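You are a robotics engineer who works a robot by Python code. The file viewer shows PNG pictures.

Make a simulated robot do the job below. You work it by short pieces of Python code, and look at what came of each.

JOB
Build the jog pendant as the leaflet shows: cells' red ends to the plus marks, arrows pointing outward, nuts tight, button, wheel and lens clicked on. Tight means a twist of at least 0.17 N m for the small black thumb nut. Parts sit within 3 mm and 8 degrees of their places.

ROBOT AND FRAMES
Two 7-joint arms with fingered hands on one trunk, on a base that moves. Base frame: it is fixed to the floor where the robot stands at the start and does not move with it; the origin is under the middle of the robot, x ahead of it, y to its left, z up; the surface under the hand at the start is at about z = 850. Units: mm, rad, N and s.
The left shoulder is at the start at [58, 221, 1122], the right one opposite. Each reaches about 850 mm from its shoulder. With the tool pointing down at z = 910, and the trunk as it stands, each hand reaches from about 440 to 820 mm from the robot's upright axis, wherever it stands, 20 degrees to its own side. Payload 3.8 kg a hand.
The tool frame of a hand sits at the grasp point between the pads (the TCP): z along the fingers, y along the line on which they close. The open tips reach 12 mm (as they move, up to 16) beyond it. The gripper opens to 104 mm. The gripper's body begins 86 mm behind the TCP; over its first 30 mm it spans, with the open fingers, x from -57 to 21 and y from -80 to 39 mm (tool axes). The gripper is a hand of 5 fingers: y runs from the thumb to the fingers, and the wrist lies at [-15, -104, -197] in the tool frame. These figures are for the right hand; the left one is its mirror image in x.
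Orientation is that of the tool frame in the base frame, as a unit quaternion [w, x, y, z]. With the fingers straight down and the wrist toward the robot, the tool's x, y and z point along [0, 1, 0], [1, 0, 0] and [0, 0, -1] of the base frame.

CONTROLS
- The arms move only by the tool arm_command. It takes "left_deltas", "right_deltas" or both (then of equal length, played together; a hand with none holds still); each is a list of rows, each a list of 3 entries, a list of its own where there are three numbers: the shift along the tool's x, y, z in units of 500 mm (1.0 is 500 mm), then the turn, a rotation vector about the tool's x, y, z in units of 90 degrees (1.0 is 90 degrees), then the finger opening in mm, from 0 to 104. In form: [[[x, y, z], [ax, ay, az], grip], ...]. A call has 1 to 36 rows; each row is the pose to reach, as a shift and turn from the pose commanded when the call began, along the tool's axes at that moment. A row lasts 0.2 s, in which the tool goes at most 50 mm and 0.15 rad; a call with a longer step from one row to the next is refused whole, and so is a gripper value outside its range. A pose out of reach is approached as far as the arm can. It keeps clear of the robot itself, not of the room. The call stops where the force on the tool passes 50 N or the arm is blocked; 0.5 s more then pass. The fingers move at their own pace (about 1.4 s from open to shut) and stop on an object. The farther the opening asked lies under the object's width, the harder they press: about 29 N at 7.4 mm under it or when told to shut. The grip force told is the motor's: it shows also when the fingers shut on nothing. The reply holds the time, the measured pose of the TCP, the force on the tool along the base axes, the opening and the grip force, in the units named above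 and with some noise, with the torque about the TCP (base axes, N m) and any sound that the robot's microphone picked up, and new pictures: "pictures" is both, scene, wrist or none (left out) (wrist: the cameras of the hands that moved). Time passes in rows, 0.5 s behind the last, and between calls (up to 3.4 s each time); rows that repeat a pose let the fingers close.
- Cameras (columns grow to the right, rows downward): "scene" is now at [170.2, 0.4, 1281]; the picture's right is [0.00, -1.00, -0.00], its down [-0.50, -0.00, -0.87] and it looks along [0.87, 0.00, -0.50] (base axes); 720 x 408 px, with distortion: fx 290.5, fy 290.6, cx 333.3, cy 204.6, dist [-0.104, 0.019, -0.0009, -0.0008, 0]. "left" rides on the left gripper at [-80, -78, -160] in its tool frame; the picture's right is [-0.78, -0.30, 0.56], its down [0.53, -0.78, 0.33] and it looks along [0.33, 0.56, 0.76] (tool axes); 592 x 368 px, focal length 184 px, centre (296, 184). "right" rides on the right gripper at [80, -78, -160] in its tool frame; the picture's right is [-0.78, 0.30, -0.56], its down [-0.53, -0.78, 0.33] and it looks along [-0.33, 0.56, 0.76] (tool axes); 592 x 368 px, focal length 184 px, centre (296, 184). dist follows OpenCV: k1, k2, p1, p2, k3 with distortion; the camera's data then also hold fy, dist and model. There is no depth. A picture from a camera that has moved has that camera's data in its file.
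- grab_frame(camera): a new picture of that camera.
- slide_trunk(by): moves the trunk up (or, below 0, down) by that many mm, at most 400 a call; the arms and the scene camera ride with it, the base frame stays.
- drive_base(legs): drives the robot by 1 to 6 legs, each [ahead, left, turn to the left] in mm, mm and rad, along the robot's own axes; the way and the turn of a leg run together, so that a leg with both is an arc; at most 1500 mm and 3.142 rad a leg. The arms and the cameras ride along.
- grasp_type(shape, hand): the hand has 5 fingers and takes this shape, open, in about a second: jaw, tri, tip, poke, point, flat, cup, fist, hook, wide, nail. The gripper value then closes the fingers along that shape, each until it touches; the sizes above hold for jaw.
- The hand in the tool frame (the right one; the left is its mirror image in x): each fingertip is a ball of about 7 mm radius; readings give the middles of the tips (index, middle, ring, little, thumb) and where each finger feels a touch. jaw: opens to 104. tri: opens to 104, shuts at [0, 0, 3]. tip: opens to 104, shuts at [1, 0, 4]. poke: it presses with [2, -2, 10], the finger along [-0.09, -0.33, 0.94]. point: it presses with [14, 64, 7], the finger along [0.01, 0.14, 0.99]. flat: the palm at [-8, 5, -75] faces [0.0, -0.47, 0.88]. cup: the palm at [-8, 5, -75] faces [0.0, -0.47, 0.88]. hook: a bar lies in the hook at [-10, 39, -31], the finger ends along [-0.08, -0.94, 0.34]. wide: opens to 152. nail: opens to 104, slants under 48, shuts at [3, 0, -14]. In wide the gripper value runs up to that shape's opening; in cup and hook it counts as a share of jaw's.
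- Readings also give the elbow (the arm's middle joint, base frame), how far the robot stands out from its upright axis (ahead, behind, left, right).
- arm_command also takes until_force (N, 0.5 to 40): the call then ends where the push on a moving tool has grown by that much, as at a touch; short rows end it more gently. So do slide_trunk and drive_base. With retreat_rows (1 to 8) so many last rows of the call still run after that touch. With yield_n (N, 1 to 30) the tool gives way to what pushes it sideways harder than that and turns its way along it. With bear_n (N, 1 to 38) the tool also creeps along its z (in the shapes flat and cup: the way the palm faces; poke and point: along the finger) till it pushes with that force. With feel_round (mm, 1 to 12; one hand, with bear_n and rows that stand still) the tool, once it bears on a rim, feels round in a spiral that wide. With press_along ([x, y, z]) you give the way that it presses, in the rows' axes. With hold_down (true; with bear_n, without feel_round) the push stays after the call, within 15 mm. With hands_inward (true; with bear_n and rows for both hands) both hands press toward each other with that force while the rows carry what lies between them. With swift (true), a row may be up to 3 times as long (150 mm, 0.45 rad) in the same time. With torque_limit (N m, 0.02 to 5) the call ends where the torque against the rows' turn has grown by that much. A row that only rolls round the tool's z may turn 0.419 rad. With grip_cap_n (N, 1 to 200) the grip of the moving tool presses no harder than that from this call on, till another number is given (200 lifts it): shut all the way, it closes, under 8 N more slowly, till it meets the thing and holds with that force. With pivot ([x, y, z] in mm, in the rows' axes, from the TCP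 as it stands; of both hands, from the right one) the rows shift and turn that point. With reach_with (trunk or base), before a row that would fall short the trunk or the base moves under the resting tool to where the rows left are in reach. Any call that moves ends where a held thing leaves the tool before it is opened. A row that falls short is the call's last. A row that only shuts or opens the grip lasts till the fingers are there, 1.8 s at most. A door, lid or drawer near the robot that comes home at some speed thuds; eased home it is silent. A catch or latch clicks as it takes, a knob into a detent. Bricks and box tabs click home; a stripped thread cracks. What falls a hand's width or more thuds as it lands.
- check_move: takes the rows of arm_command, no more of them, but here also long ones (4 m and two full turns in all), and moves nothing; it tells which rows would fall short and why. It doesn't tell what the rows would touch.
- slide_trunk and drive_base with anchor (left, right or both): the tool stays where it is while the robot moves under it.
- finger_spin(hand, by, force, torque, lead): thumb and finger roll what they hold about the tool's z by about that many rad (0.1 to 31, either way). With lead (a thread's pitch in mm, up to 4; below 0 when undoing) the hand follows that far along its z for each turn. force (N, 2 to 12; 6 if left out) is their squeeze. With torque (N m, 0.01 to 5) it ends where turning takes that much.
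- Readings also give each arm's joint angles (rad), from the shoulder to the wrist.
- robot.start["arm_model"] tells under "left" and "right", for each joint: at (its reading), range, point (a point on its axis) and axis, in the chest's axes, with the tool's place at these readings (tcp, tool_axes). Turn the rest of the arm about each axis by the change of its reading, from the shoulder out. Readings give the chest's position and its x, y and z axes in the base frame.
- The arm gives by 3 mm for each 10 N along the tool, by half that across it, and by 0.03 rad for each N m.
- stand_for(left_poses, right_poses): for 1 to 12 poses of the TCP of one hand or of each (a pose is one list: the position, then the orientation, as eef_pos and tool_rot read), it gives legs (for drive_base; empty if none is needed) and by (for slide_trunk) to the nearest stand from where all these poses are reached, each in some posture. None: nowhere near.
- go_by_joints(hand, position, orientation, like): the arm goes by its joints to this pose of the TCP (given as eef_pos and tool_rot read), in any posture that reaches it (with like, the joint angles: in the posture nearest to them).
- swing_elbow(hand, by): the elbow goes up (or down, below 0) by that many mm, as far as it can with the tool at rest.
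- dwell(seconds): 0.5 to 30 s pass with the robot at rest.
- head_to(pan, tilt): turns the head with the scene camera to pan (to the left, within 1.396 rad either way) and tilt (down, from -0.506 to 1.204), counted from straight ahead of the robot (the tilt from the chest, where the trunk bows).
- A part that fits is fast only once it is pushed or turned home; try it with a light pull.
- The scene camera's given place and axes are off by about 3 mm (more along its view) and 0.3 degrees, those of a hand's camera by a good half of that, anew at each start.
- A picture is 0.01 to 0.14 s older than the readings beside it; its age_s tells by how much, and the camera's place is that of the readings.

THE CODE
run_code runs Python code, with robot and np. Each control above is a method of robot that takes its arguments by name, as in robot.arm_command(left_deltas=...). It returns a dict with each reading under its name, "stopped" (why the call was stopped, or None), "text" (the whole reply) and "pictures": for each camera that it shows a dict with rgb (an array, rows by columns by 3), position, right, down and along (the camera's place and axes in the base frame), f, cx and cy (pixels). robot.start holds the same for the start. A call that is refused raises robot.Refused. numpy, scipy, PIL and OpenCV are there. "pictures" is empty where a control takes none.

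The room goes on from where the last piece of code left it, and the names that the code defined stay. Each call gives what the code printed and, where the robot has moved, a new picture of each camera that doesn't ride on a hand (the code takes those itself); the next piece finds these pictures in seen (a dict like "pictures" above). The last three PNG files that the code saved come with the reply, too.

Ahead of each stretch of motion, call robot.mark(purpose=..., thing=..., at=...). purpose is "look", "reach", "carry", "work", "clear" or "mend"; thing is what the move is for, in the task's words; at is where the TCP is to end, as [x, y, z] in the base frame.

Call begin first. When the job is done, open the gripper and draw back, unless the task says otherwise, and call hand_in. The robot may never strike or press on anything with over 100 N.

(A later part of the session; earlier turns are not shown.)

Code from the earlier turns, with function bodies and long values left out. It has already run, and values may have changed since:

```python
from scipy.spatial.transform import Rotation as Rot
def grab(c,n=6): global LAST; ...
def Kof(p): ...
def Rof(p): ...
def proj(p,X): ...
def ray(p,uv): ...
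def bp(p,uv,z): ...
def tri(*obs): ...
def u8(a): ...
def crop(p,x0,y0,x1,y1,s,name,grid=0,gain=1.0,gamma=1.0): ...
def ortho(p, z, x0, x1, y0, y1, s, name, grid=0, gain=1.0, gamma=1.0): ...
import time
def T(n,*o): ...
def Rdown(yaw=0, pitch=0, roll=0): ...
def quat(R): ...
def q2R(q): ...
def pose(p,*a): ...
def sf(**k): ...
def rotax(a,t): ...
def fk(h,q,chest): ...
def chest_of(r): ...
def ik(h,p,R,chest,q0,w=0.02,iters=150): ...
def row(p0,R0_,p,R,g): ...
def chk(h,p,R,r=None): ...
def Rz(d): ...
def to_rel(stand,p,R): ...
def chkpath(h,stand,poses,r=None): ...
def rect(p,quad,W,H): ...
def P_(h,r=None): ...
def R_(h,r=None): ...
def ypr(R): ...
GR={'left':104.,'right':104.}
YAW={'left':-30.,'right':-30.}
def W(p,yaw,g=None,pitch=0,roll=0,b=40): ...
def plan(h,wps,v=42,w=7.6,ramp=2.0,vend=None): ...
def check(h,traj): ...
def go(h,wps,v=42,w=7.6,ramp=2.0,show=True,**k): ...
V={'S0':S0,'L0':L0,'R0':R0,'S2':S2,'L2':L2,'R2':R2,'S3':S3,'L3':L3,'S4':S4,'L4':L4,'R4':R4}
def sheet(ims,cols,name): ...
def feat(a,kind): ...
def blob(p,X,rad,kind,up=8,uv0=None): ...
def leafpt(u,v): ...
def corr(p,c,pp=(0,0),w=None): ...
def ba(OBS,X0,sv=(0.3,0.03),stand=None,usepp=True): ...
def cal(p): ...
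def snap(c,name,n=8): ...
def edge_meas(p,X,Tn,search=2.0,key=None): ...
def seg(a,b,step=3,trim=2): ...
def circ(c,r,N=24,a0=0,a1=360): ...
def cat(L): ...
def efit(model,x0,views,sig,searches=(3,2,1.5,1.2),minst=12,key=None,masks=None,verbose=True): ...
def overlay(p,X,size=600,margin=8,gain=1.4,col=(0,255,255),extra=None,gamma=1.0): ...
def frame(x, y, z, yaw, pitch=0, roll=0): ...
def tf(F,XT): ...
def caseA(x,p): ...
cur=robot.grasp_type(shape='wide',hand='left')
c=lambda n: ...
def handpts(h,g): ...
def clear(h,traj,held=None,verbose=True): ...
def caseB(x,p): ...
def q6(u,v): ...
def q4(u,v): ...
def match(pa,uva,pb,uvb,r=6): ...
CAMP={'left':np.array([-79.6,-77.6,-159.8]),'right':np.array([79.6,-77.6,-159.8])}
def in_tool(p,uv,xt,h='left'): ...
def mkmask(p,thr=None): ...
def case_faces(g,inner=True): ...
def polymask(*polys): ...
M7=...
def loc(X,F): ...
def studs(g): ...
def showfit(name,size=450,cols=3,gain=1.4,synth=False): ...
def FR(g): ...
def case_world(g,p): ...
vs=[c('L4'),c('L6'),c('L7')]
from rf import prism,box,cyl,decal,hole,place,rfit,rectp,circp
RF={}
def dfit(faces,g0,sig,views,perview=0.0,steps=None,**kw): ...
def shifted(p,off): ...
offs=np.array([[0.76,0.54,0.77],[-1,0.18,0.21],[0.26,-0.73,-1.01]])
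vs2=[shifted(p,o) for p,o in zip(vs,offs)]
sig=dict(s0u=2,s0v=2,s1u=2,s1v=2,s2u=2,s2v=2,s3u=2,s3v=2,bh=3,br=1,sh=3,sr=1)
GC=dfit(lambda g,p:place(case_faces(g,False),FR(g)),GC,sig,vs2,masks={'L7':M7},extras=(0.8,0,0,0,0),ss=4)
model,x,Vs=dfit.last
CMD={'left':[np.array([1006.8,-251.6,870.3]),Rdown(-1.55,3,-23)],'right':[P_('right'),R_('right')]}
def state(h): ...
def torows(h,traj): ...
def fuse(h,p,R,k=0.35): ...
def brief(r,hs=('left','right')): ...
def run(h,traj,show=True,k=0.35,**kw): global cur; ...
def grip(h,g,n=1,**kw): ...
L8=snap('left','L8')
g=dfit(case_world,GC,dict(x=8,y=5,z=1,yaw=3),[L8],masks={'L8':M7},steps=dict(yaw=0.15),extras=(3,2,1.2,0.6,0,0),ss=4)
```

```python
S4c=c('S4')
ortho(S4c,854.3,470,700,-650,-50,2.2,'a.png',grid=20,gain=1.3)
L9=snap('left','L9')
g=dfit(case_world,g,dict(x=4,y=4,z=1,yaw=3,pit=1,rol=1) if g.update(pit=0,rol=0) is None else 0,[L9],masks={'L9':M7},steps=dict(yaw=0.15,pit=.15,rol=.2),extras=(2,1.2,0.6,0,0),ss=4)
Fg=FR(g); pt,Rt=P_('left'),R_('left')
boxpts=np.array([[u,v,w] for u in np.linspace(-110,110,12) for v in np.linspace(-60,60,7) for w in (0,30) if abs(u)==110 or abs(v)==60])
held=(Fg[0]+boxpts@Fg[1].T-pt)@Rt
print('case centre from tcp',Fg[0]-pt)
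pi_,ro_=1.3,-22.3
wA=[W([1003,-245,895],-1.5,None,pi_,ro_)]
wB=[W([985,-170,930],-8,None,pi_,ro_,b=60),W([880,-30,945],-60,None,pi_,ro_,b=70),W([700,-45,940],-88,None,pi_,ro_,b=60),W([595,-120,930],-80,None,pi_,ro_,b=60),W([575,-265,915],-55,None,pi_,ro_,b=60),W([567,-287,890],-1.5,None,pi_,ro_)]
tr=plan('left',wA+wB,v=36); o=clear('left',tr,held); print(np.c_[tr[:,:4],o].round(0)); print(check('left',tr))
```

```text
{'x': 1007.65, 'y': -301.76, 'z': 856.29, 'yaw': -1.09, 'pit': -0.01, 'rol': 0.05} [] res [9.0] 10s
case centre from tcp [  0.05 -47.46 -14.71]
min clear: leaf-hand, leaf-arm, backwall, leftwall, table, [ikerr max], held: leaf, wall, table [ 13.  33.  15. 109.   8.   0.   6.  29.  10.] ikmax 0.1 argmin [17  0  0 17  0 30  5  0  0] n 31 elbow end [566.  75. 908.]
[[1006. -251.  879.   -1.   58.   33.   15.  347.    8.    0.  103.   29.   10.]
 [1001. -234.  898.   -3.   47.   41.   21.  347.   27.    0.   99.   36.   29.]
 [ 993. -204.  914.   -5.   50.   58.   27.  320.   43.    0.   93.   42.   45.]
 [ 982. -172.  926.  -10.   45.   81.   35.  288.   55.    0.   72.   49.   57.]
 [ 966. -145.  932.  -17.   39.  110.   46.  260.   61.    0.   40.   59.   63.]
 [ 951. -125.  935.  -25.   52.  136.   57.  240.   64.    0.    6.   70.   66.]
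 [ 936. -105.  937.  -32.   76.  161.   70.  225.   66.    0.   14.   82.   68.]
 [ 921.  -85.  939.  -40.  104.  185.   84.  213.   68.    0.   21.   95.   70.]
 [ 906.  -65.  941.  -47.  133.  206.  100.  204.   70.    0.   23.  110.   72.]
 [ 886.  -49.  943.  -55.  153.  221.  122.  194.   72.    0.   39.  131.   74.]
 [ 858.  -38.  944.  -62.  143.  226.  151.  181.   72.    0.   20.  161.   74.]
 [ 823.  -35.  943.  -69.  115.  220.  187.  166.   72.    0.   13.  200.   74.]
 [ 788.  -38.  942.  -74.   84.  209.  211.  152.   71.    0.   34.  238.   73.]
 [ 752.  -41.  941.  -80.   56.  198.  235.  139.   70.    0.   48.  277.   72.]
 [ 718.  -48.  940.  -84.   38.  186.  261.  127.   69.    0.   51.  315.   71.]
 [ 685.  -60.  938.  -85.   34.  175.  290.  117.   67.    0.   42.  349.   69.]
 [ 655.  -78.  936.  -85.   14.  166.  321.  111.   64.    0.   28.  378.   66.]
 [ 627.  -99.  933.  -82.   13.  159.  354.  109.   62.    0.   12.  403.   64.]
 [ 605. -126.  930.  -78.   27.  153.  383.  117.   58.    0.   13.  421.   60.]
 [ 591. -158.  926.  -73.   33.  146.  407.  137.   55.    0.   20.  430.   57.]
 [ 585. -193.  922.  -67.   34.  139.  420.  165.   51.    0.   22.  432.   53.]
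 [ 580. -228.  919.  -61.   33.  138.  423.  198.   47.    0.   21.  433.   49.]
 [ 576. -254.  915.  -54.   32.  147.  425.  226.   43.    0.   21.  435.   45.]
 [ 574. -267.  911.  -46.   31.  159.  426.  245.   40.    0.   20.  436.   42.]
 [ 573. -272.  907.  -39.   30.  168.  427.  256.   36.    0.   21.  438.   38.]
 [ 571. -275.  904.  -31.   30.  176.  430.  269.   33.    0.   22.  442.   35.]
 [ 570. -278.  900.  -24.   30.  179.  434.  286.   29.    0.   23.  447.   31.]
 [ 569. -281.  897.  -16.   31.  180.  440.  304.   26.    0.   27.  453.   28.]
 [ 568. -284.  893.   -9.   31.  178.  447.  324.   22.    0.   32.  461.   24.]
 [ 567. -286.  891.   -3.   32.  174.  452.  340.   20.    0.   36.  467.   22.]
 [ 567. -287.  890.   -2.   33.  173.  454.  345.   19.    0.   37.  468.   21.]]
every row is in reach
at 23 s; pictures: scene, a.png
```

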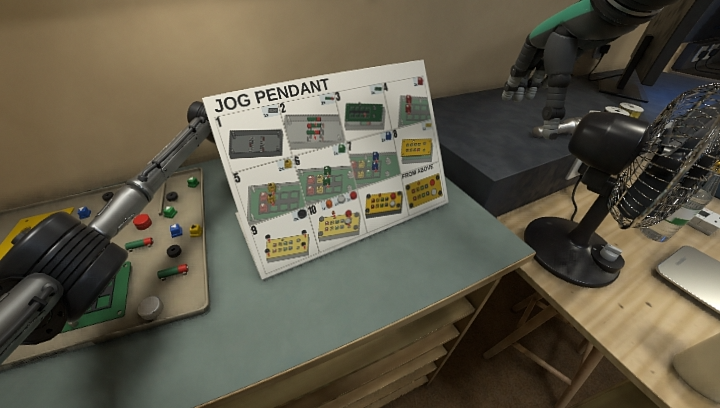

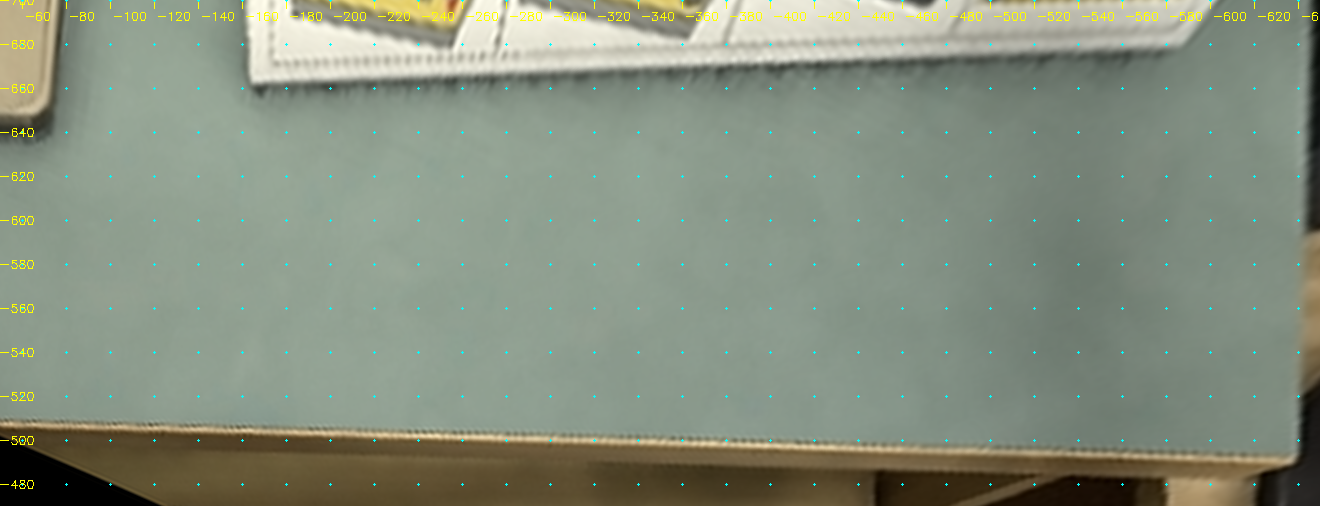

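```python
def sim(h,q,ch,poses):
    for p,R in poses: q,e,a,pts=ik(h,p,R,ch,q)
    return q,pts
def lin(a,b,n=10): return [(t[:3],Rdown(*t[3:6])) for t in np.linspace(np.array(a,float),np.array(b,float),n)]
chA=(np.array([146.8,-91.5,1129.4]),np.array([[0.846,-0.5054,-0.1695],[0.5129,0.8584,0.0003],[0.1454,-0.0872,0.9855]]).T)
q,pts=sim('left',[1.457,0.726,-0.586,1.977,1.026,-2.011,0.791],chA,lin([655,-175,1123,-31,0,0],[690,-60,1082,-30,0,0])+lin([690,-60,1082,-30,0,0],[830,-8,1001,-30,0,0])); print(q,pts[3],'actual [1.101,1.25,-0.583,1.663,1.22,-1.337,0.286] [518,261,1083]')
ch=chest_of(cur)
q,pts=sim('left',[1.101,1.248,-0.583,1.665,1.216,-1.335,0.288],ch,lin([907,-8,1000,-30,0,0],[960,-70,965,-12,0,-14])+lin([960,-70,965,-12,0,-14],[996,-170,921.5,-1.6,0,-23])); print(q,pts[3],'actual [1.201,0.703,-0.682,1.176,0.803,-1.122,0.864] [641,122,1025]')
print(cur['left_joint angles'],cur['chest position'])
def swivel(h,q,ch,dz):
    p,R,pts,axs=fk(h,q,ch); z1=pts[3,2]+dz; q=np.array(q,float)
    for it in range(400):
        pp,RR,pts,axs=fk(h,q,ch)
        if abs(pts[3,2]-z1)<2: break
        J=np.vstack([np.cross(axs,pp-pts).T/300,axs.T]); n=np.linalg.svd(J)[2][-1]
        dzn=(np.cross(axs[:3],pts[3]-pts[:3]).T@n[:3])[2]
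        q=ik(h,p,R,ch,q+0.02*n*np.sign(dzn*(z1-pts[3,2])))[0]
    return q
def elbows(h,traj,q):
    ch=chest_of(cur); E=[]
    for t in traj:
        q,e,a,pts=ik(h,t[:3],Rdown(*t[3:6]),ch,q); E.append(np.r_[pts[3],q])
    return np.array(E)
for dz in (0,70,130):
    q0=swivel('left',cur['left_joint angles'],ch,dz); E=elbows('left',tr,q0); print(dz); print(E[::5])
```

```text
[ 0.92  1.13 -0.3   1.67  1.1  -1.46  0.23] [ 523.16  244.09 1045.17] actual [1.101,1.25,-0.583,1.663,1.22,-1.337,0.286] [518,261,1083]
[ 1.21  0.71 -0.71  1.17  0.82 -1.11  0.87] [ 641.43  122.81 1026.49] actual [1.201,0.703,-0.682,1.176,0.803,-1.122,0.864] [641,122,1025]
[1.286, 0.428, -0.757, 0.838, 0.646, -0.963, 0.878] [221.0, -89.6, 1130.7]
0
[[ 641.41   42.18 1024.58    1.29    0.45   -0.75    0.86    0.66   -0.98    0.88]
 [ 625.44  177.31 1022.12    1.07    0.88   -0.55    1.31    1.2    -1.14    0.35]
 [ 598.37  237.29 1032.63    0.89    1.08   -0.37    1.37    1.75   -1.43   -0.37]
 [ 551.32  302.5  1068.36    0.4     1.36   -0.16    1.95    2.06   -1.31   -0.45]
 [ 573.88  254.31 1008.28    0.63    1.11   -0.49    2.36    1.39   -1.12    0.44]
 [ 584.56  149.48  938.65    0.77    0.7    -0.84    2.42    0.51   -1.51    1.32]
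 [ 566.36   74.52  907.98    0.79    0.42   -1.04    2.34    0.08   -1.94    1.74]]
70
[[ 659.41   61.5  1094.94    1.63    0.57   -1.6     0.86    1.2    -0.75    1.11]
 [ 632.48  206.78 1111.48    1.64    1.08   -1.48    1.31    1.64   -0.82    0.41]
 [ 598.4   261.46 1109.95    1.54    1.3    -1.34    1.37    2.15   -1.17   -0.48]
 [ 553.19  307.88 1120.07    1.49    1.53   -1.35    1.95    2.22   -1.16   -0.55]
 [ 591.97  268.85 1104.42    1.48    1.33   -1.4     2.36    1.54   -0.8     0.48]
 [ 643.35  164.29 1067.27    1.44    0.91   -1.46    2.42    0.68   -1.25    1.71]
 [ 647.68   74.27 1035.48    1.38    0.59   -1.5     2.34    0.51   -1.8     2.23]]
130
[[ 656.17   35.81 1157.69    1.94    0.45   -2.36    0.86    1.8    -0.49    1.14]
 [ 632.8   197.29 1172.33    2.12    1.02   -2.18    1.31    2.02   -0.61    0.33]
 [ 598.86  260.29 1144.56    2.03    1.29   -1.96    1.37    2.35   -1.08   -0.56]
 [ 553.4   307.73 1127.6     2.08    1.52   -1.96    1.95    2.25   -1.14   -0.57]
 [ 594.56  265.63 1145.08    2.07    1.31   -2.01    2.36    1.62   -0.67    0.48]
 [ 651.07  151.9  1153.69    1.93    0.88   -1.92    2.42    0.74   -1.06    1.94]
 [ 660.12   56.03 1138.81    1.82    0.55   -1.85    2.34    0.73   -1.6     2.51]]
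at 23 s; pictures: none, as the robot has not moved
```

```python
robot.mark(purpose='carry',thing='case',at=[574,-287,871])
r=go('left',[W([1003,-238,897],-1.5,None,pi_,ro_)],v=12)
L10=snap('left','L10')
def carried(g,p0,R0_,p1,R1):
    o,R=FR(g); M=R1@R0_.T; o=p1+M@(o-p0); e=Rot.from_matrix(M@R).as_euler('ZYX',degrees=True); g=dict(g)
    g.update(x=o[0],y=o[1],z=o[2],yaw=(e[0]+90+180)%360-180,pit=e[1],rol=e[2]); return g
g1=carried(g,pt,Rt,P_('left'),R_('left')); print({k:round(g1[k],2) for k in ('x','y','z','yaw','pit','rol')})
g1=dfit(case_world,g1,dict(x=3,y=3,z=5,yaw=3,pit=5,rol=3),[L10],masks={'L10':M7},steps=dict(yaw=0.15,pit=.15,rol=.2),extras=(2.5,1.5,0.8,0,0),ss=4)
showfit('a.png',700,1,1.6)
```

```text
t=25.0 stop=None
 left: p=[1002.8, -239.5, 894.6] ypr=[-1.5, 0.5, -22.4] F=[0.6, 0.2, -8.1] T=[0.15, -0.13, 0.03] w=120.0 gf=28.7 elbow=[644.0, 57.2, 1024.7]
 EXTRA: left_touch: [[-5.3, 62.1, -2.9], [12.2, 60.8, 0.7], [28.8, 62.3, -22.6], [45.4, 62.1, -30.5], [-0.2, -57.7, -13.3]]
{'x': np.float64(1002.6), 'y': np.float64(-287.06), 'z': np.float64(880.23), 'yaw': np.float64(-1.06), 'pit': np.float64(-0.43), 'rol': np.float64(-1.03)}
{'x': 1002.27, 'y': -285.89, 'z': 878.46, 'yaw': -2.35, 'pit': -3.35, 'rol': -1.3} [] res [13.6] 13s
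at 25 s; pictures: scene, a.png
```

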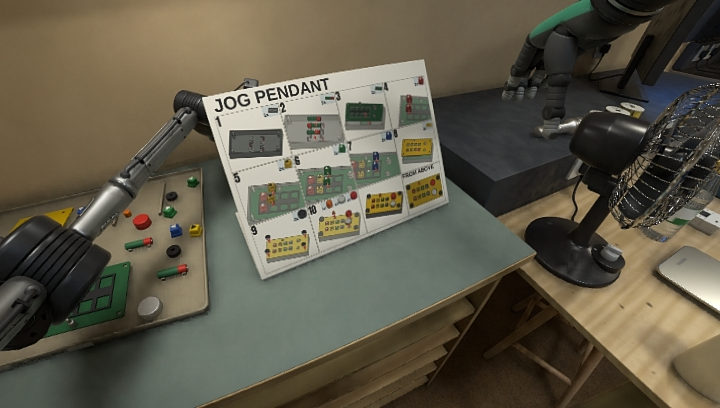

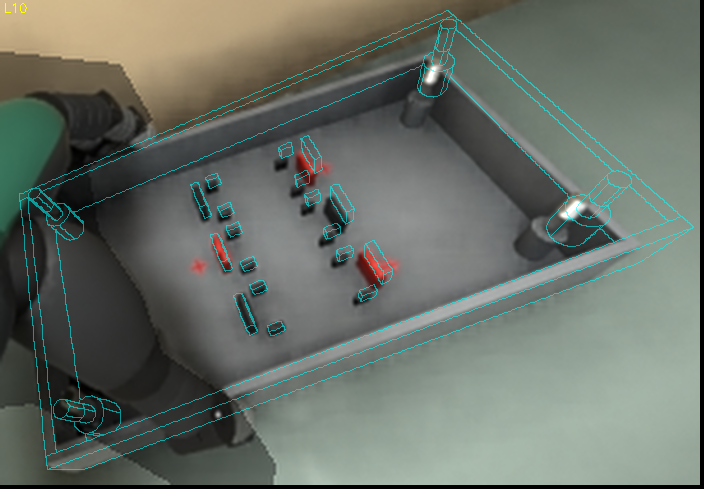

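```python
g2=dict(g1); g2.update(x=1002,y=-286,z=871,yaw=-1.2,pit=9,rol=-0.5)
g2=dfit(case_world,g2,dict(x=3,y=3,z=5,yaw=3,pit=5,rol=3),[L10],masks={'L10':M7},steps=dict(yaw=0.15,pit=.15,rol=.2),extras=(3,2.5,1.5,0.8,0,0),ss=4)
showfit('a.png',600,1,1.6)
F2=FR(g2); print((F2[0]+np.array([[-110,-60,0],[-110,60,0],[110,-60,0],[110,60,0]])@F2[1].T))
ortho(c('L5'),864,800,1100,-200,150,3.3,'b.png',grid=20,gain=1.2)
```

```text
{'x': 1002.88, 'y': -284.71, 'z': 868.93, 'yaw': -1.21, 'pit': 6.79, 'rol': -2.77} [] res [10.4] 10s
[[ 945.27 -174.58  884.83]
 [1065.12 -176.43  879.06]
 [ 940.64 -392.98  858.81]
 [1060.49 -394.84  853.04]]
at 25 s; pictures: a.png, b.png
```

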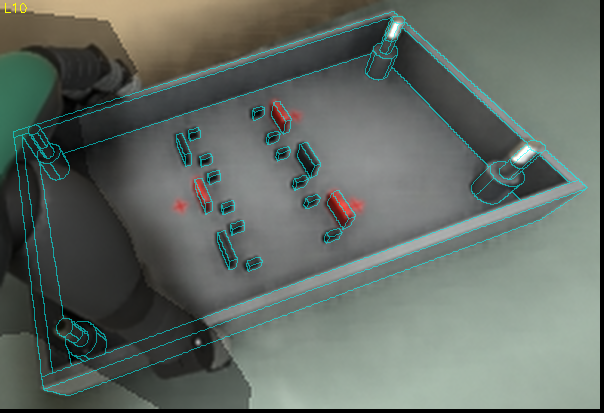

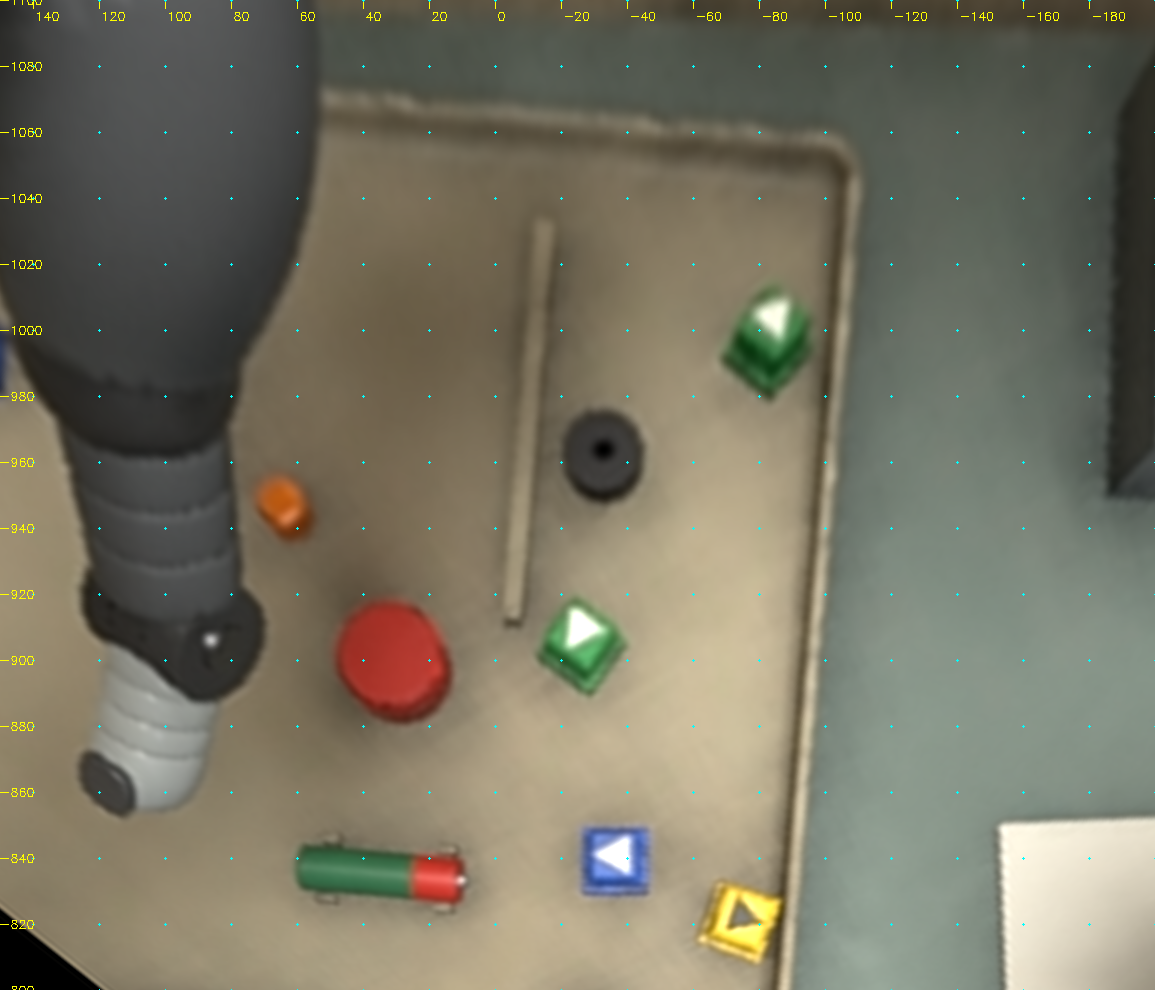

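```python
robot.mark(purpose='mend',thing='case, to grip it at its middle',at=[1000,-188,872])
r=go('left',[W([1000,-196,884],-1.5,None,pi_,ro_,b=10),W([1000,-188,872],-1.5,None,pi_,ro_)],v=13)
r=grip('left',136,k=0.5); print(cur['left_fingertips'])
L11=snap('left','L11')
g3=dict(g2); g3.update(x=1000,y=-234,z=854.5,yaw=-1.2,pit=0,rol=0)
g3=dfit(case_world,g3,dict(x=4,y=4,z=1,yaw=3),[L11],masks={'L11':M7},steps=dict(yaw=0.15,pit=.15,rol=.2),extras=(3,2.5,1.5,0.8,0,0),ss=4)
showfit('a.png',700,1,1.6)
```

```text
t=26.7 stop=None
 left: p=[999.2, -191.3, 875.3] ypr=[-2.0, 1.7, -22.7] F=[-1.2, -4.7, 0.4] T=[0.1, -0.54, -0.13] w=118.7 gf=29.1 elbow=[634.4, 103.8, 1003.6]
 EXTRA: left_touch: [[-7.1, 60.9, -3.5], [9.6, 60.7, 0.3], [26.9, 61.3, -8.1], [45.2, 60.5, -25.4], [-1.2, -58.5, -12.1]]
t=29.3 stop=None
 left: p=[998.9, -191.7, 877.2] ypr=[-2.2, 2.2, -23.4] F=[0.4, 0.6, -0.5] T=[0.01, 0.0, 0.02] w=135.8 gf=0.1 elbow=[635.7, 109.3, 1001.5]
 EXTRA: left_mean force: [-0.5, -0.08, -2.11] | right_mean force: [0.1, -0.17, -0.21]
[[-6.8, 74.9, -8.0], [10.4, 75.6, -7.1], [28.1, 74.2, -9.6], [43.9, 72.3, -30.6], [-0.3, -75.0, -8.1]]
{'x': 998.13, 'y': -236.59, 'z': 855.09, 'yaw': -2.07} [] res [14.3] 12s
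at 29 s; pictures: scene, a.png
```

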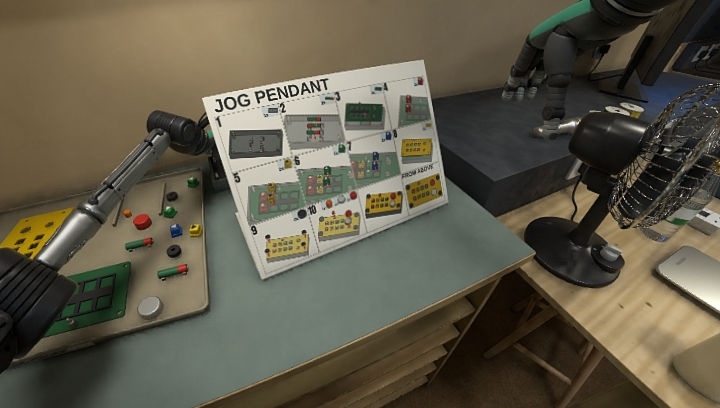

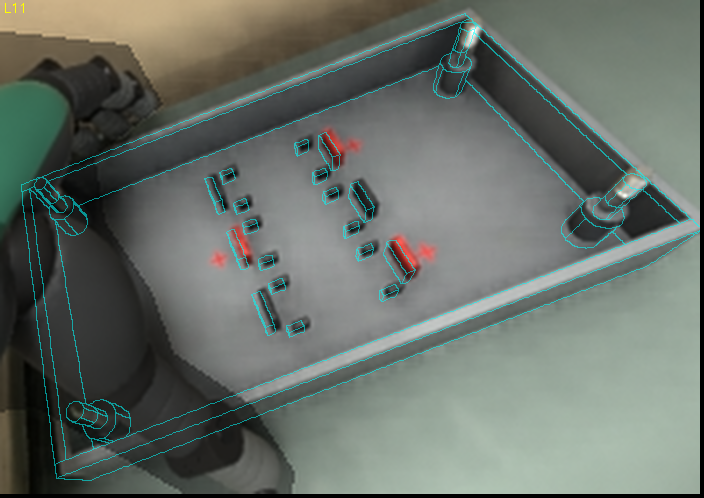

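```python
g3.update(y=-240,x=998.5)
g3=dfit(case_world,g3,dict(x=4,y=4,z=1,yaw=3),[L11],masks={'L11':M7},steps=dict(yaw=0.15,pit=.15,rol=.2),extras=(1.5,0.8,0,0,0),ss=4)
showfit('a.png',600,1,1.6)
def cam_tcp(p):
    h=p['cam']; Rc=np.array([[-0.7771,-0.2955,0.5557],[0.5336,-0.7774,0.3330],[0.3336,0.5553,0.7618]])
    if h=='right': Rc=np.array([[-0.7771,0.2955,-0.5557],[-0.5336,-0.7774,0.3330],[-0.3336,0.5553,0.7618]])
    raw=V[p['name']]; Rt=Rof(raw).T@Rc; return raw['position']-Rt@CAMP[h],Rt
for n in ('L0','L4','L5','L6','L7','L8','L9','L10','L11'):
    p,R=cam_tcp(V[n]); o=V[n].get('tool'); 
    if o: print(n,p,o['left'][0]-p,ypr(R),ypr(o['left'][1])-ypr(R))
tr=plan('left',[W([998.5,-247,870.5],-1.8,136,1.0,-22.5)],v=15); clear('left',tr); print(check('left',tr))
```

```text
{'x': 997.8, 'y': -239.15, 'z': 856.13, 'yaw': -2.0} [] res [8.7] 9s
L5 [ 907.36   -7.25 1000.64] [-0.46 -0.45  0.26] [-29.9    0.08   0.1 ] [ 0.   -0.02  0.  ]
L6 [ 995.52 -169.46  921.12] [ 0.88 -0.34  0.38] [ -1.78   0.13 -22.79] [ 0.15 -0.05 -0.13]
L7 [1007.66 -250.03  869.99] [-0.16 -1.27  0.71] [ -1.7    3.01 -22.64] [ 0.14 -0.05 -0.  ]
L8 [1011.75 -248.66  876.64] [-0.75 -0.14 -1.54] [ -1.83   4.22 -22.26] [ 0.01 -0.05 -0.04]
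L9 [1007.53 -253.55  872.91] [ 0.07 -0.75 -1.91] [ -1.54   1.68 -21.86] [ 0.03 -0.06 -0.13]
L10 [1004.65 -239.16  894.45] [-1.85 -0.34  0.15] [ -1.47   0.66 -22.3 ] [ 0.01 -0.12 -0.12]
L11 [ 999.52 -190.23  878.2 ] [-0.62 -1.47 -1.  ] [ -2.22   2.18 -23.42] [0.02 0.02 0.03]
min clear: leaf-hand, leaf-arm, backwall, leftwall, table, [ikerr max], held: leaf, wall, table [ 57.  37.   9. 316.  -1.   0.] ikmax 0.0 argmin [4 5 5 0 5 0] n 6 elbow end [ 639.   52. 1014.]
every row is in reach
at 29 s; pictures: scene, a.png
```

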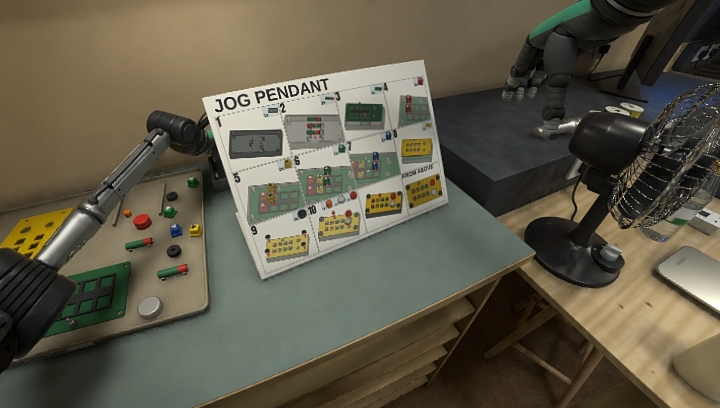

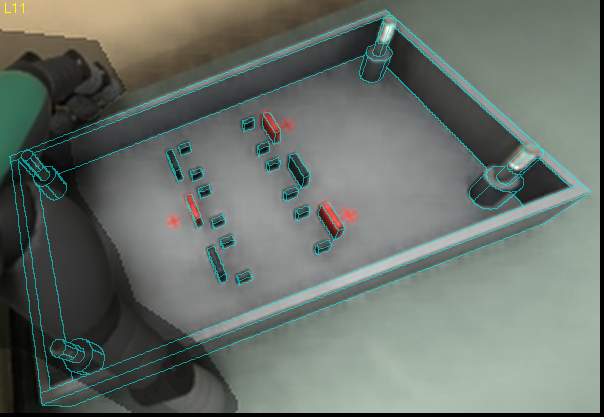

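```python
robot.mark(purpose='reach',thing='case, at its middle',at=[998,-247,871])
CMD['left']=[P_('left'),R_('left')]
tgt=P_('left')+np.array([-1.2,-56,-6])
r=go('left',[W(tgt,-2.0,134,1.0,-22.5)],v=15)
r=grip('left',108); print(cur['left_fingertips'])
robot.mark(purpose='carry',thing='case',at=[574,-340,871])
s=state('left')
r=go('left',[W(s[:3]+[-2,12,26],s[3],None,s[4],s[5])],v=10)
L12=snap('left','L12')
M12=polymask([(200,130),(275,138),(288,160),(262,180),(266,205),(284,232),(292,255),(322,272),(338,290),(335,325),(300,310),(240,275),(200,280)])
g4=dict(g3); p_,_=cam_tcp(L12); g4.update(x=p_[0],y=p_[1]+7,z=p_[2]-16)
g4=dfit(case_world,g4,dict(x=4,y=4,z=4,yaw=3,pit=4,rol=3),[L12],masks={'L12':M12},steps=dict(yaw=0.15,pit=.15,rol=.2),extras=(3,2,1.5,0.8,0,0),ss=4); print(p_)
showfit('a.png',700,1,1.6)
```

```text
t=31.1 stop=None
 left: p=[999.0, -243.3, 867.6] ypr=[-1.3, 0.3, -21.3] F=[0.4, 2.2, 5.4] T=[0.16, -0.09, -0.08] w=133.9 gf=0.0 elbow=[640.0, 50.9, 1013.1]
 EXTRA: left_touch: [-, -, -, [44.3, 61.2, -36.7], [4.6, -60.7, -21.1]]
t=31.8 stop=None
 left: p=[998.9, -244.6, 867.1] ypr=[-1.2, 0.5, -21.3] F=[1.3, 3.0, 5.0] T=[0.12, -0.06, -0.09] w=125.6 gf=5.0 elbow=[638.7, 47.6, 1016.1]
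 EXTRA: left_mean force: [2.15, 2.84, 5.58] | left_touch: [[-5.7, 58.6, -15.5], -, [29.8, 58.5, -29.2], [45.0, 60.1, -34.9], [2.7, -60.4, -19.9]] | right_mean force: [0.22, 0.14, 0.26]
[[-6.6, 69.9, -2.6], [11.6, 68.4, -2.1], [27.2, 68.4, -5.3], [43.5, 71.2, -30.0], [-0.7, -72.2, -5.8]]
t=33.3 stop=None
 left: p=[997.4, -231.2, 890.9] ypr=[-1.4, 0.1, -21.7] F=[3.8, -0.5, 1.2] T=[0.0, 0.08, -0.1] w=121.0 gf=12.5 elbow=[640.9, 59.7, 1018.0]
 EXTRA: left_touch: [-, [11.9, 61.3, 1.8], [27.6, 61.1, -3.6], -, [3.0, -58.5, 5.9]]
{'x': 999.36, 'y': -225.25, 'z': 874.05, 'yaw': -1.64, 'pit': 0.11, 'rol': -0.67} [] res [17.2] 13s
[ 998.57 -230.84  890.67]
at 33 s; pictures: scene, a.png
```

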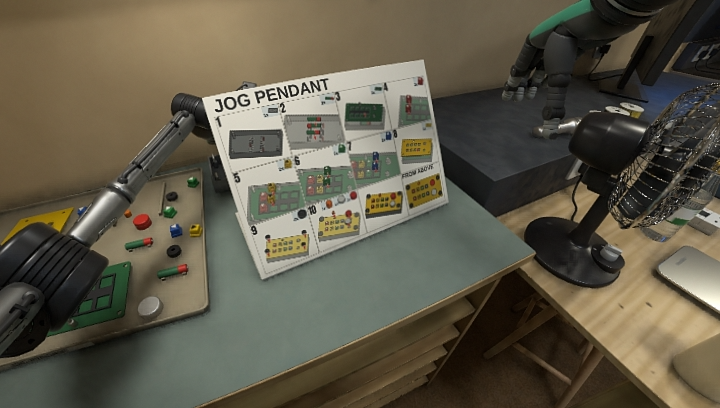

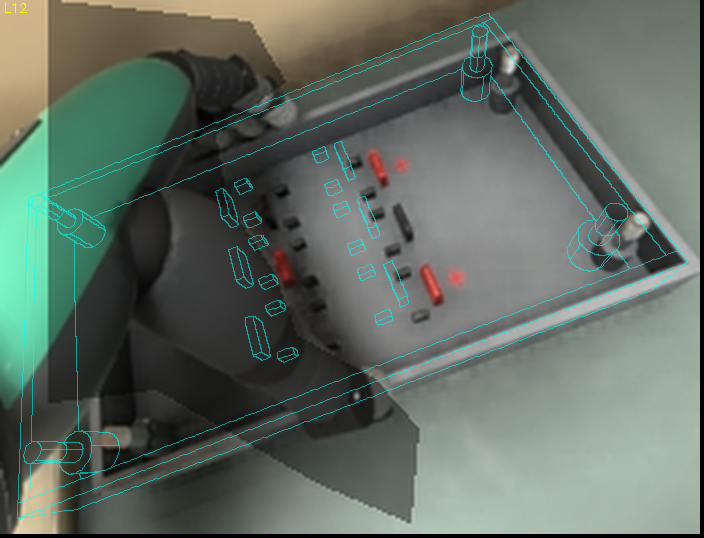

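```python
robot.mark(purpose='mend',thing='grip on the case',at=[998,-243,872])
r=grip('left',138,k=0.3); print(cur['left_fingertips'])
L13=snap('left','L13')
M13=polymask([(150,200),(215,135),(275,138),(288,160),(262,180),(262,200),(280,225),(286,250),(322,268),(338,295),(335,315),(300,305),(235,262),(200,300),(150,350)])
g4=dict(g3); 
g4=dfit(case_world,g4,dict(x=4,y=4,z=1.5,yaw=3),[L13],masks={'L13':M13},steps=dict(yaw=0.15,pit=.15,rol=.2),extras=(3,2,1.5,0.8,0,0,0),ss=4); p_,Rr=cam_tcp(L13); print(p_,ypr(Rr),'rel',p_-FR(g4)[0], CMD['left'][0])
showfit('a.png',700,1,1.6)
```

```text
t=34.4 stop=None
 left: p=[996.0, -230.1, 889.0] ypr=[-1.2, 0.1, -21.6] F=[0.5, 0.0, 0.6] T=[0.03, 0.03, 0.01] w=138.5 gf=0.0 elbow=[640.6, 62.5, 1015.0]
 EXTRA: left_mean force: [0.75, -0.14, 1.03] | right_mean force: [0.1, -0.08, -0.18]
[[-5.9, 76.2, -7.5], [11.1, 75.8, -6.8], [26.9, 76.8, -11.2], [44.0, 71.1, -30.5], [-0.9, -77.8, -8.3]]
{'x': 997.76, 'y': -238.99, 'z': 854.32, 'yaw': -2.09} [] res [9.9] 12s
[ 997.1  -230.69  888.81] [ -1.36   0.11 -21.48] rel [-0.66  8.3  34.49] [ 996.79 -231.    891.52]
at 34 s; pictures: scene, a.png
```

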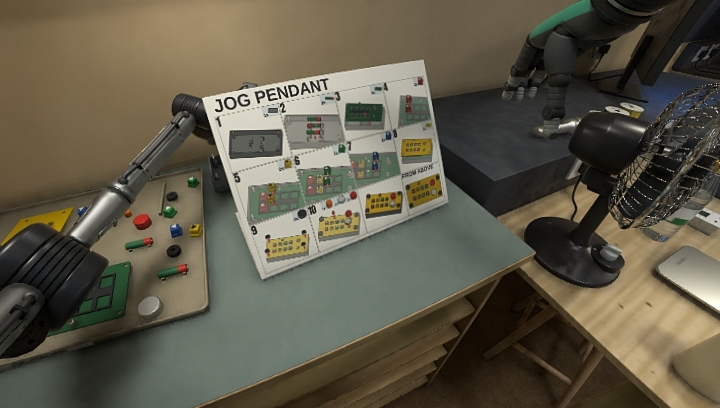

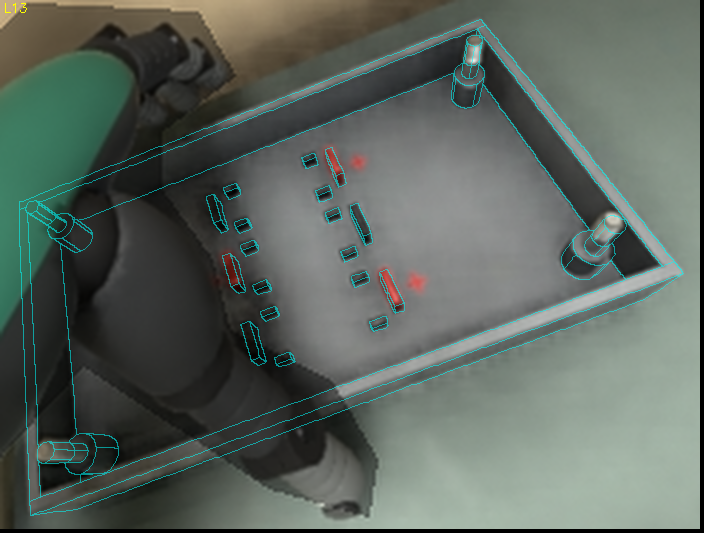

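```python
CMD['left']=[P_('left'),R_('left')]
r=go('left',[W(P_('left')+[0.3,-13,-16.3],-2.1,136,0.5,-17)],v=8)
r=grip('left',106,n=2); print(cur['left_fingertips'])
```

```text
t=36.0 stop=None
 left: p=[998.1, -245.2, 874.2] ypr=[-1.8, 0.3, -16.7] F=[0.1, -0.9, 0.5] T=[0.01, 0.01, 0.01] w=137.1 gf=0.1 elbow=[637.5, 39.5, 1025.0]
t=37.5 stop=None
 left: p=[999.1, -243.4, 877.0] ypr=[-2.2, 1.1, -16.9] F=[4.7, 3.0, 5.7] T=[0.04, -0.28, -0.28] w=111.7 gf=27.4 elbow=[642.5, 40.3, 1024.6]
 EXTRA: left_mean force: [3.91, 0.4, 2.56] | left_touch: [[-5.3, 58.9, -3.9], [10.9, 59.2, 1.7], [28.4, 59.4, -7.0], [44.6, 58.9, -19.2], [-0.8, -60.9, -8.0]] | right_mean force: [-0.03, 0.17, 0.04]
[[-6.0, 62.9, 0.0], [10.9, 63.1, 1.7], [28.3, 64.3, -1.6], [42.5, 60.7, -22.2], [-0.4, -66.8, -1.8]]
at 37 s; pictures: scene
```

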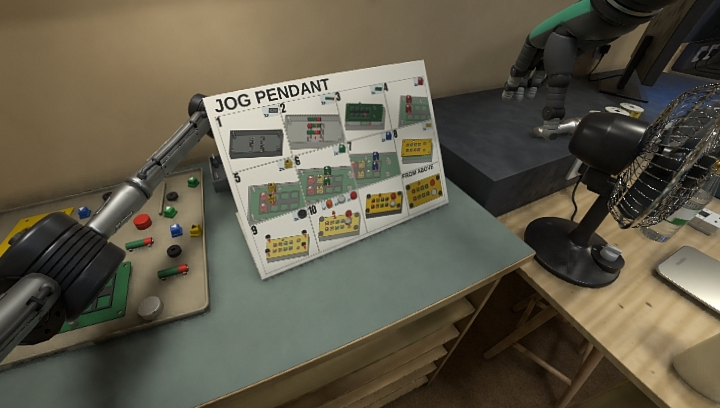

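```python
robot.mark(purpose='carry',thing='case',at=[574,-340,875])
s=state('left')
r=go('left',[W(s[:3]+[-2,10,28],s[3],None,s[4],s[5])],v=10)
print(cur['left_fingertips'])
L14=snap('left','L14')
p_,Rr=cam_tcp(L14); g5=dict(g4); g5.update(x=p_[0]-1,y=p_[1]+4.5,z=p_[2]-22)
g5=dfit(case_world,g5,dict(x=4,y=4,z=4,yaw=3,pit=4,rol=3),[L14],masks={'L14':M13},steps=dict(yaw=0.15,pit=.15,rol=.2),extras=(3,2,1.5,0.8,0,0),ss=4); print(p_,p_-FR(g5)[0])
showfit('a.png',700,1,1.6)
```

```text
t=39.1 stop=stopped in row 5 (left hand): the held thing left the tool; the commanded pose is now the measured one
 left: p=[996.2, -235.2, 902.8] ypr=[-1.8, 0.7, -17.1] F=[-0.1, -0.3, -0.5] T=[0.01, 0.02, 0.02] w=103.4 gf=0.1 elbow=[646.1, 50.4, 1027.2]
 EXTRA: stopped in row 5 (left hand): the held thing left the tool; the commanded pose is now the measured one
[[-6.6, 56.3, 3.4], [11.1, 59.8, 3.8], [27.3, 61.0, 0.0], [43.0, 57.6, -19.6], [-0.4, -59.9, 0.7]]
{'x': 995.9, 'y': -232.06, 'z': 884.46, 'yaw': -2.61, 'pit': -2.92, 'rol': 0.1} [] res [18.3] 13s
[ 996.77 -235.27  902.95] [ 0.88 -3.21 18.48]
at 39 s; pictures: scene, a.png
```

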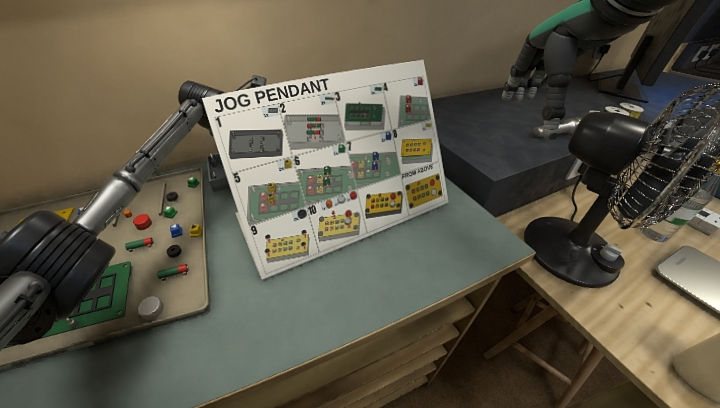

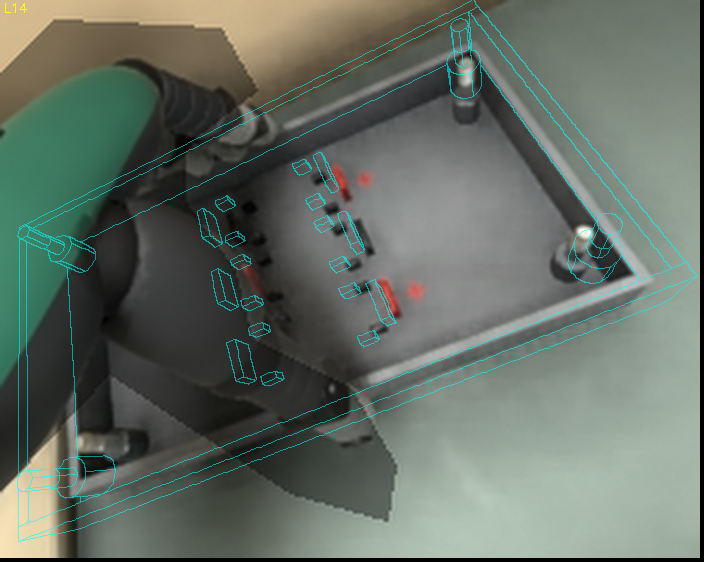

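```python
g4=dfit(case_world,g4,dict(x=4,y=4,z=1.5,yaw=3),[L14],masks={'L14':M13},steps=dict(yaw=0.15,pit=.15,rol=.2),extras=(3,2,1.5,0.8,0,0,0),ss=4); p_,Rr=cam_tcp(L14); print(p_,ypr(Rr),'rel',p_-FR(g4)[0], CMD['left'][0])
showfit('a.png',600,1,1.6)
S5=snap('scene','S5')
crop(S5,490,0,620,150,7,'b.png',gain=1.6)
```

```text
{'x': 999.29, 'y': -235.18, 'z': 855.17, 'yaw': -2.68} [] res [16.4] 11s
[ 996.77 -235.27  902.95] [ -1.94   0.59 -16.96] rel [-2.52 -0.09 47.77] [ 996.2 -235.2  902.8]
at 39 s; pictures: a.png, b.png
```

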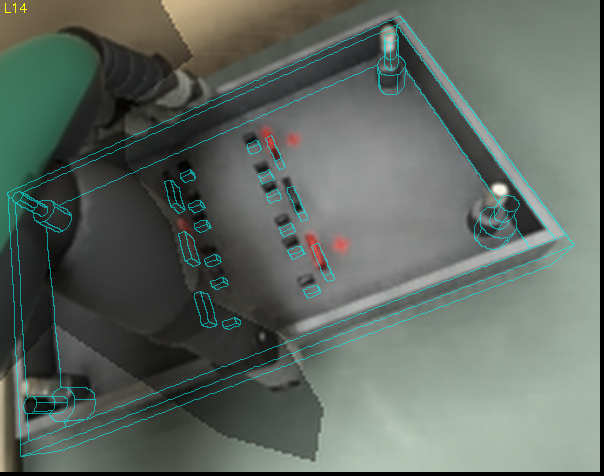

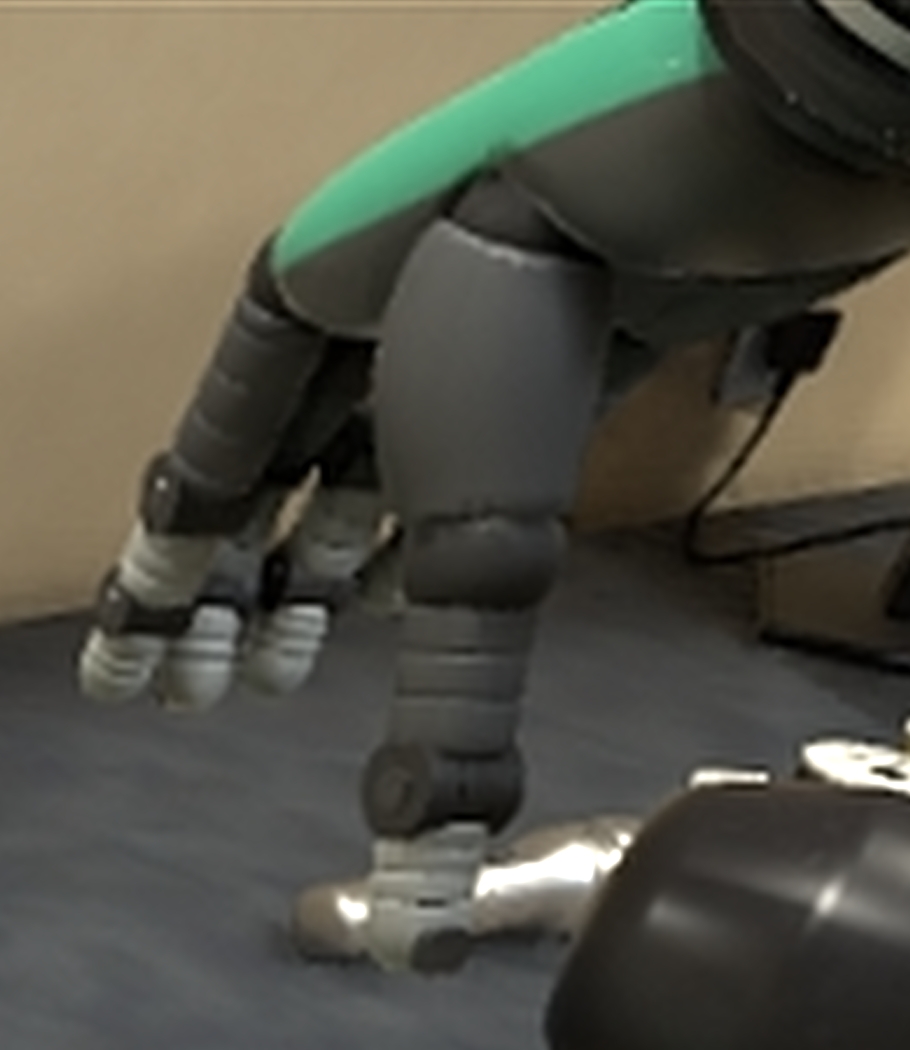

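```python
v=dfit.last[2][0]; k=600/max(v.h,v.w)
A=[bp(L14,(v.roi[0]-0.5+u/k,v.roi[1]-0.5+w/k),858.5) for u,w in ((293,140),(341,245))]; print(A)
m=(A[0]+A[1])/2; g4.update(x=m[0]+1.5,y=m[1]+39,z=854.5,yaw=np.degrees(np.arctan2(A[0][1]-A[1][1],A[0][0]-A[1][0])))
g4=dfit(case_world,g4,dict(x=4,y=4,z=1.5,yaw=3),[L14],masks={'L14':M13},steps=dict(yaw=0.15,pit=.15,rol=.2),extras=(2,1.5,0.8,0,0,0),ss=4); p_,Rr=cam_tcp(L14); print(p_,ypr(Rr),'rel',p_-FR(g4)[0], CMD['left'][0])
showfit('a.png',600,1,1.6)
```

```text
[array([1032.08, -275.84,  858.5 ]), array([ 973.88, -272.73,  858.5 ])]
{'x': 1004.03, 'y': -235.37, 'z': 855.6, 'yaw': -3.33} [] res [10.6] 10s
[ 996.77 -235.27  902.95] [ -1.94   0.59 -16.96] rel [-7.26  0.1  47.35] [ 996.2 -235.2  902.8]
at 39 s; pictures: a.png
```

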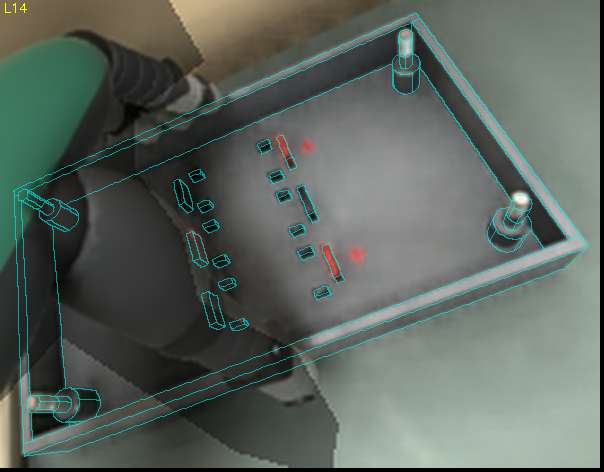

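```python
robot.mark(purpose='mend',thing='grip on the case',at=[1003,-242,871])
CMD['left']=[P_('left'),R_('left')]
p0=P_('left'); tgt=p0+np.array([7.26-0.8,-7,16-47.35])
tr=plan('left',[W(p0+[5,0,0],-3,137,1,-20,b=3),W(tgt+[0,1,18],-3.3,137,1.3,-22,b=3)],v=3,ramp=1); print(len(tr)); tr[:,6]=137
r=run('left',tr,k=0.3); print(cur['left_fingertips'])
r=go('left',[W(tgt,-3.3,137,1.3,-22)],v=6,k=0.3)
L15=snap('left','L15')
g6=dfit(case_world,g4,dict(x=2,y=2,z=1.5,yaw=1),[L15],masks={'L15':M13},steps=dict(yaw=0.15),extras=(1.5,0.8,0,0),ss=4); p_,Rr=cam_tcp(L15); print(p_,ypr(Rr),'rel',p_-FR(g6)[0], CMD['left'][0])
```

```text
8
t=41.2 stop=None
 left: p=[1001.6, -241.2, 887.4] ypr=[-3.4, 1.0, -21.5] F=[0.5, 0.2, 1.5] T=[-0.02, 0.02, 0.02] w=137.2 gf=0.1 elbow=[644.1, 50.1, 1022.7]
[[-6.4, 75.4, -7.7], [11.6, 74.7, -7.2], [28.3, 76.2, -9.9], [42.9, 71.1, -31.2], [-0.5, -77.2, -7.5]]
t=42.8 stop=None
 left: p=[1002.2, -243.6, 868.6] ypr=[-3.5, 1.3, -22.2] F=[0.0, 1.1, -0.4] T=[0.03, 0.0, -0.03] w=137.2 gf=0.0 elbow=[637.8, 49.3, 1010.9]
{'x': 1003.12, 'y': -235.46, 'z': 855.14, 'yaw': -3.39} [] res [12.3] 8s
[1002.1  -242.77  870.15] [ -3.48   1.33 -22.07] rel [-1.02 -7.31 15.01] [1002.52 -242.62  870.59]
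at 43 s; pictures: scene
```

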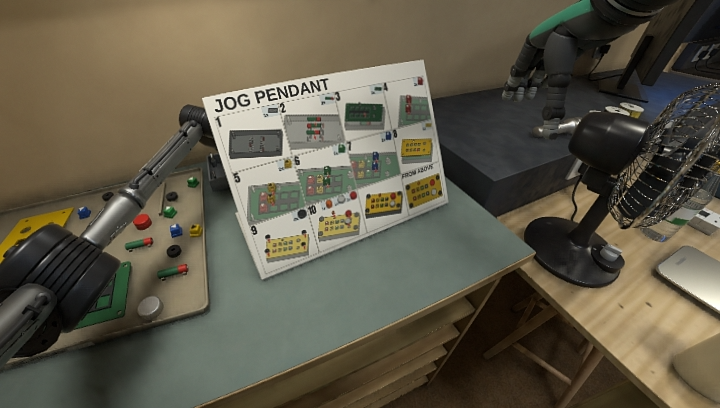

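```python
robot.mark(purpose='reach',thing='case',at=[1003,-242,871])
r=grip('left',100,n=3,k=0.1); print(cur['left_fingertips'])
```

```text
t=44.1 stop=None
 left: p=[1004.5, -243.8, 872.5] ypr=[-3.5, 1.7, -22.3] F=[5.7, 0.5, 3.4] T=[-0.02, -0.16, -0.04] w=116.5 gf=10.1 elbow=[638.1, 50.4, 1015.4]
 EXTRA: left_mean force: [4.07, 0.33, 2.99] | left_touch: [[-5.7, 59.9, -7.7], [10.5, 58.6, 0.9], [29.6, 60.3, -21.6], -, [-0.3, -59.5, -13.4]] | right_mean force: [0.03, 0.03, -0.11]
[[-5.6, 66.8, -1.2], [10.3, 65.1, 1.1], [27.5, 65.5, -3.6], [43.5, 71.2, -30.5], [-0.2, -68.7, -2.6]]
at 44 s; pictures: scene
```

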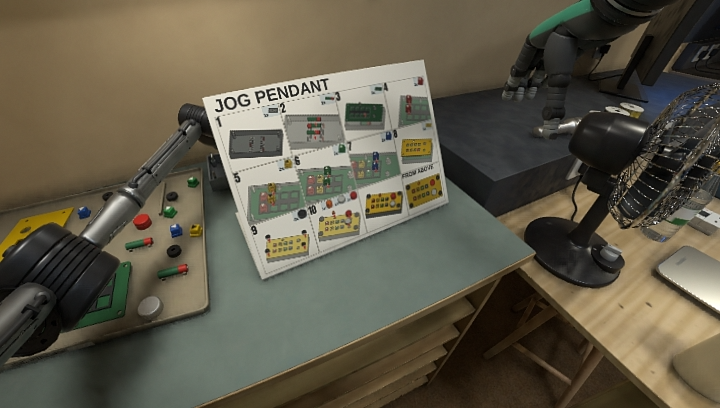

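```python
r=grip('left',0,n=3,k=0.1); print(cur['left_fingertips'])
```

```text
t=45.2 stop=None
 left: p=[1004.4, -243.6, 872.2] ypr=[-3.5, 1.8, -22.4] F=[4.2, 1.2, 3.7] T=[-0.04, -0.24, -0.09] w=116.3 gf=18.3 elbow=[640.2, 54.8, 1010.8]
 EXTRA: left_mean force: [4.58, 0.49, 3.87] | left_touch: [[-5.7, 59.9, -7.6], [10.8, 58.7, 0.3], [29.0, 60.1, -22.0], [44.2, 60.5, -27.4], [-0.2, -59.7, -14.1]] | right_mean force: [-0.02, -0.14, -0.13]
[[-5.4, 66.6, -1.1], [10.2, 63.3, 1.3], [27.5, 65.5, -3.6], [42.1, 66.9, -27.0], [-0.2, -66.4, -2.5]]
at 45 s; pictures: scene
```

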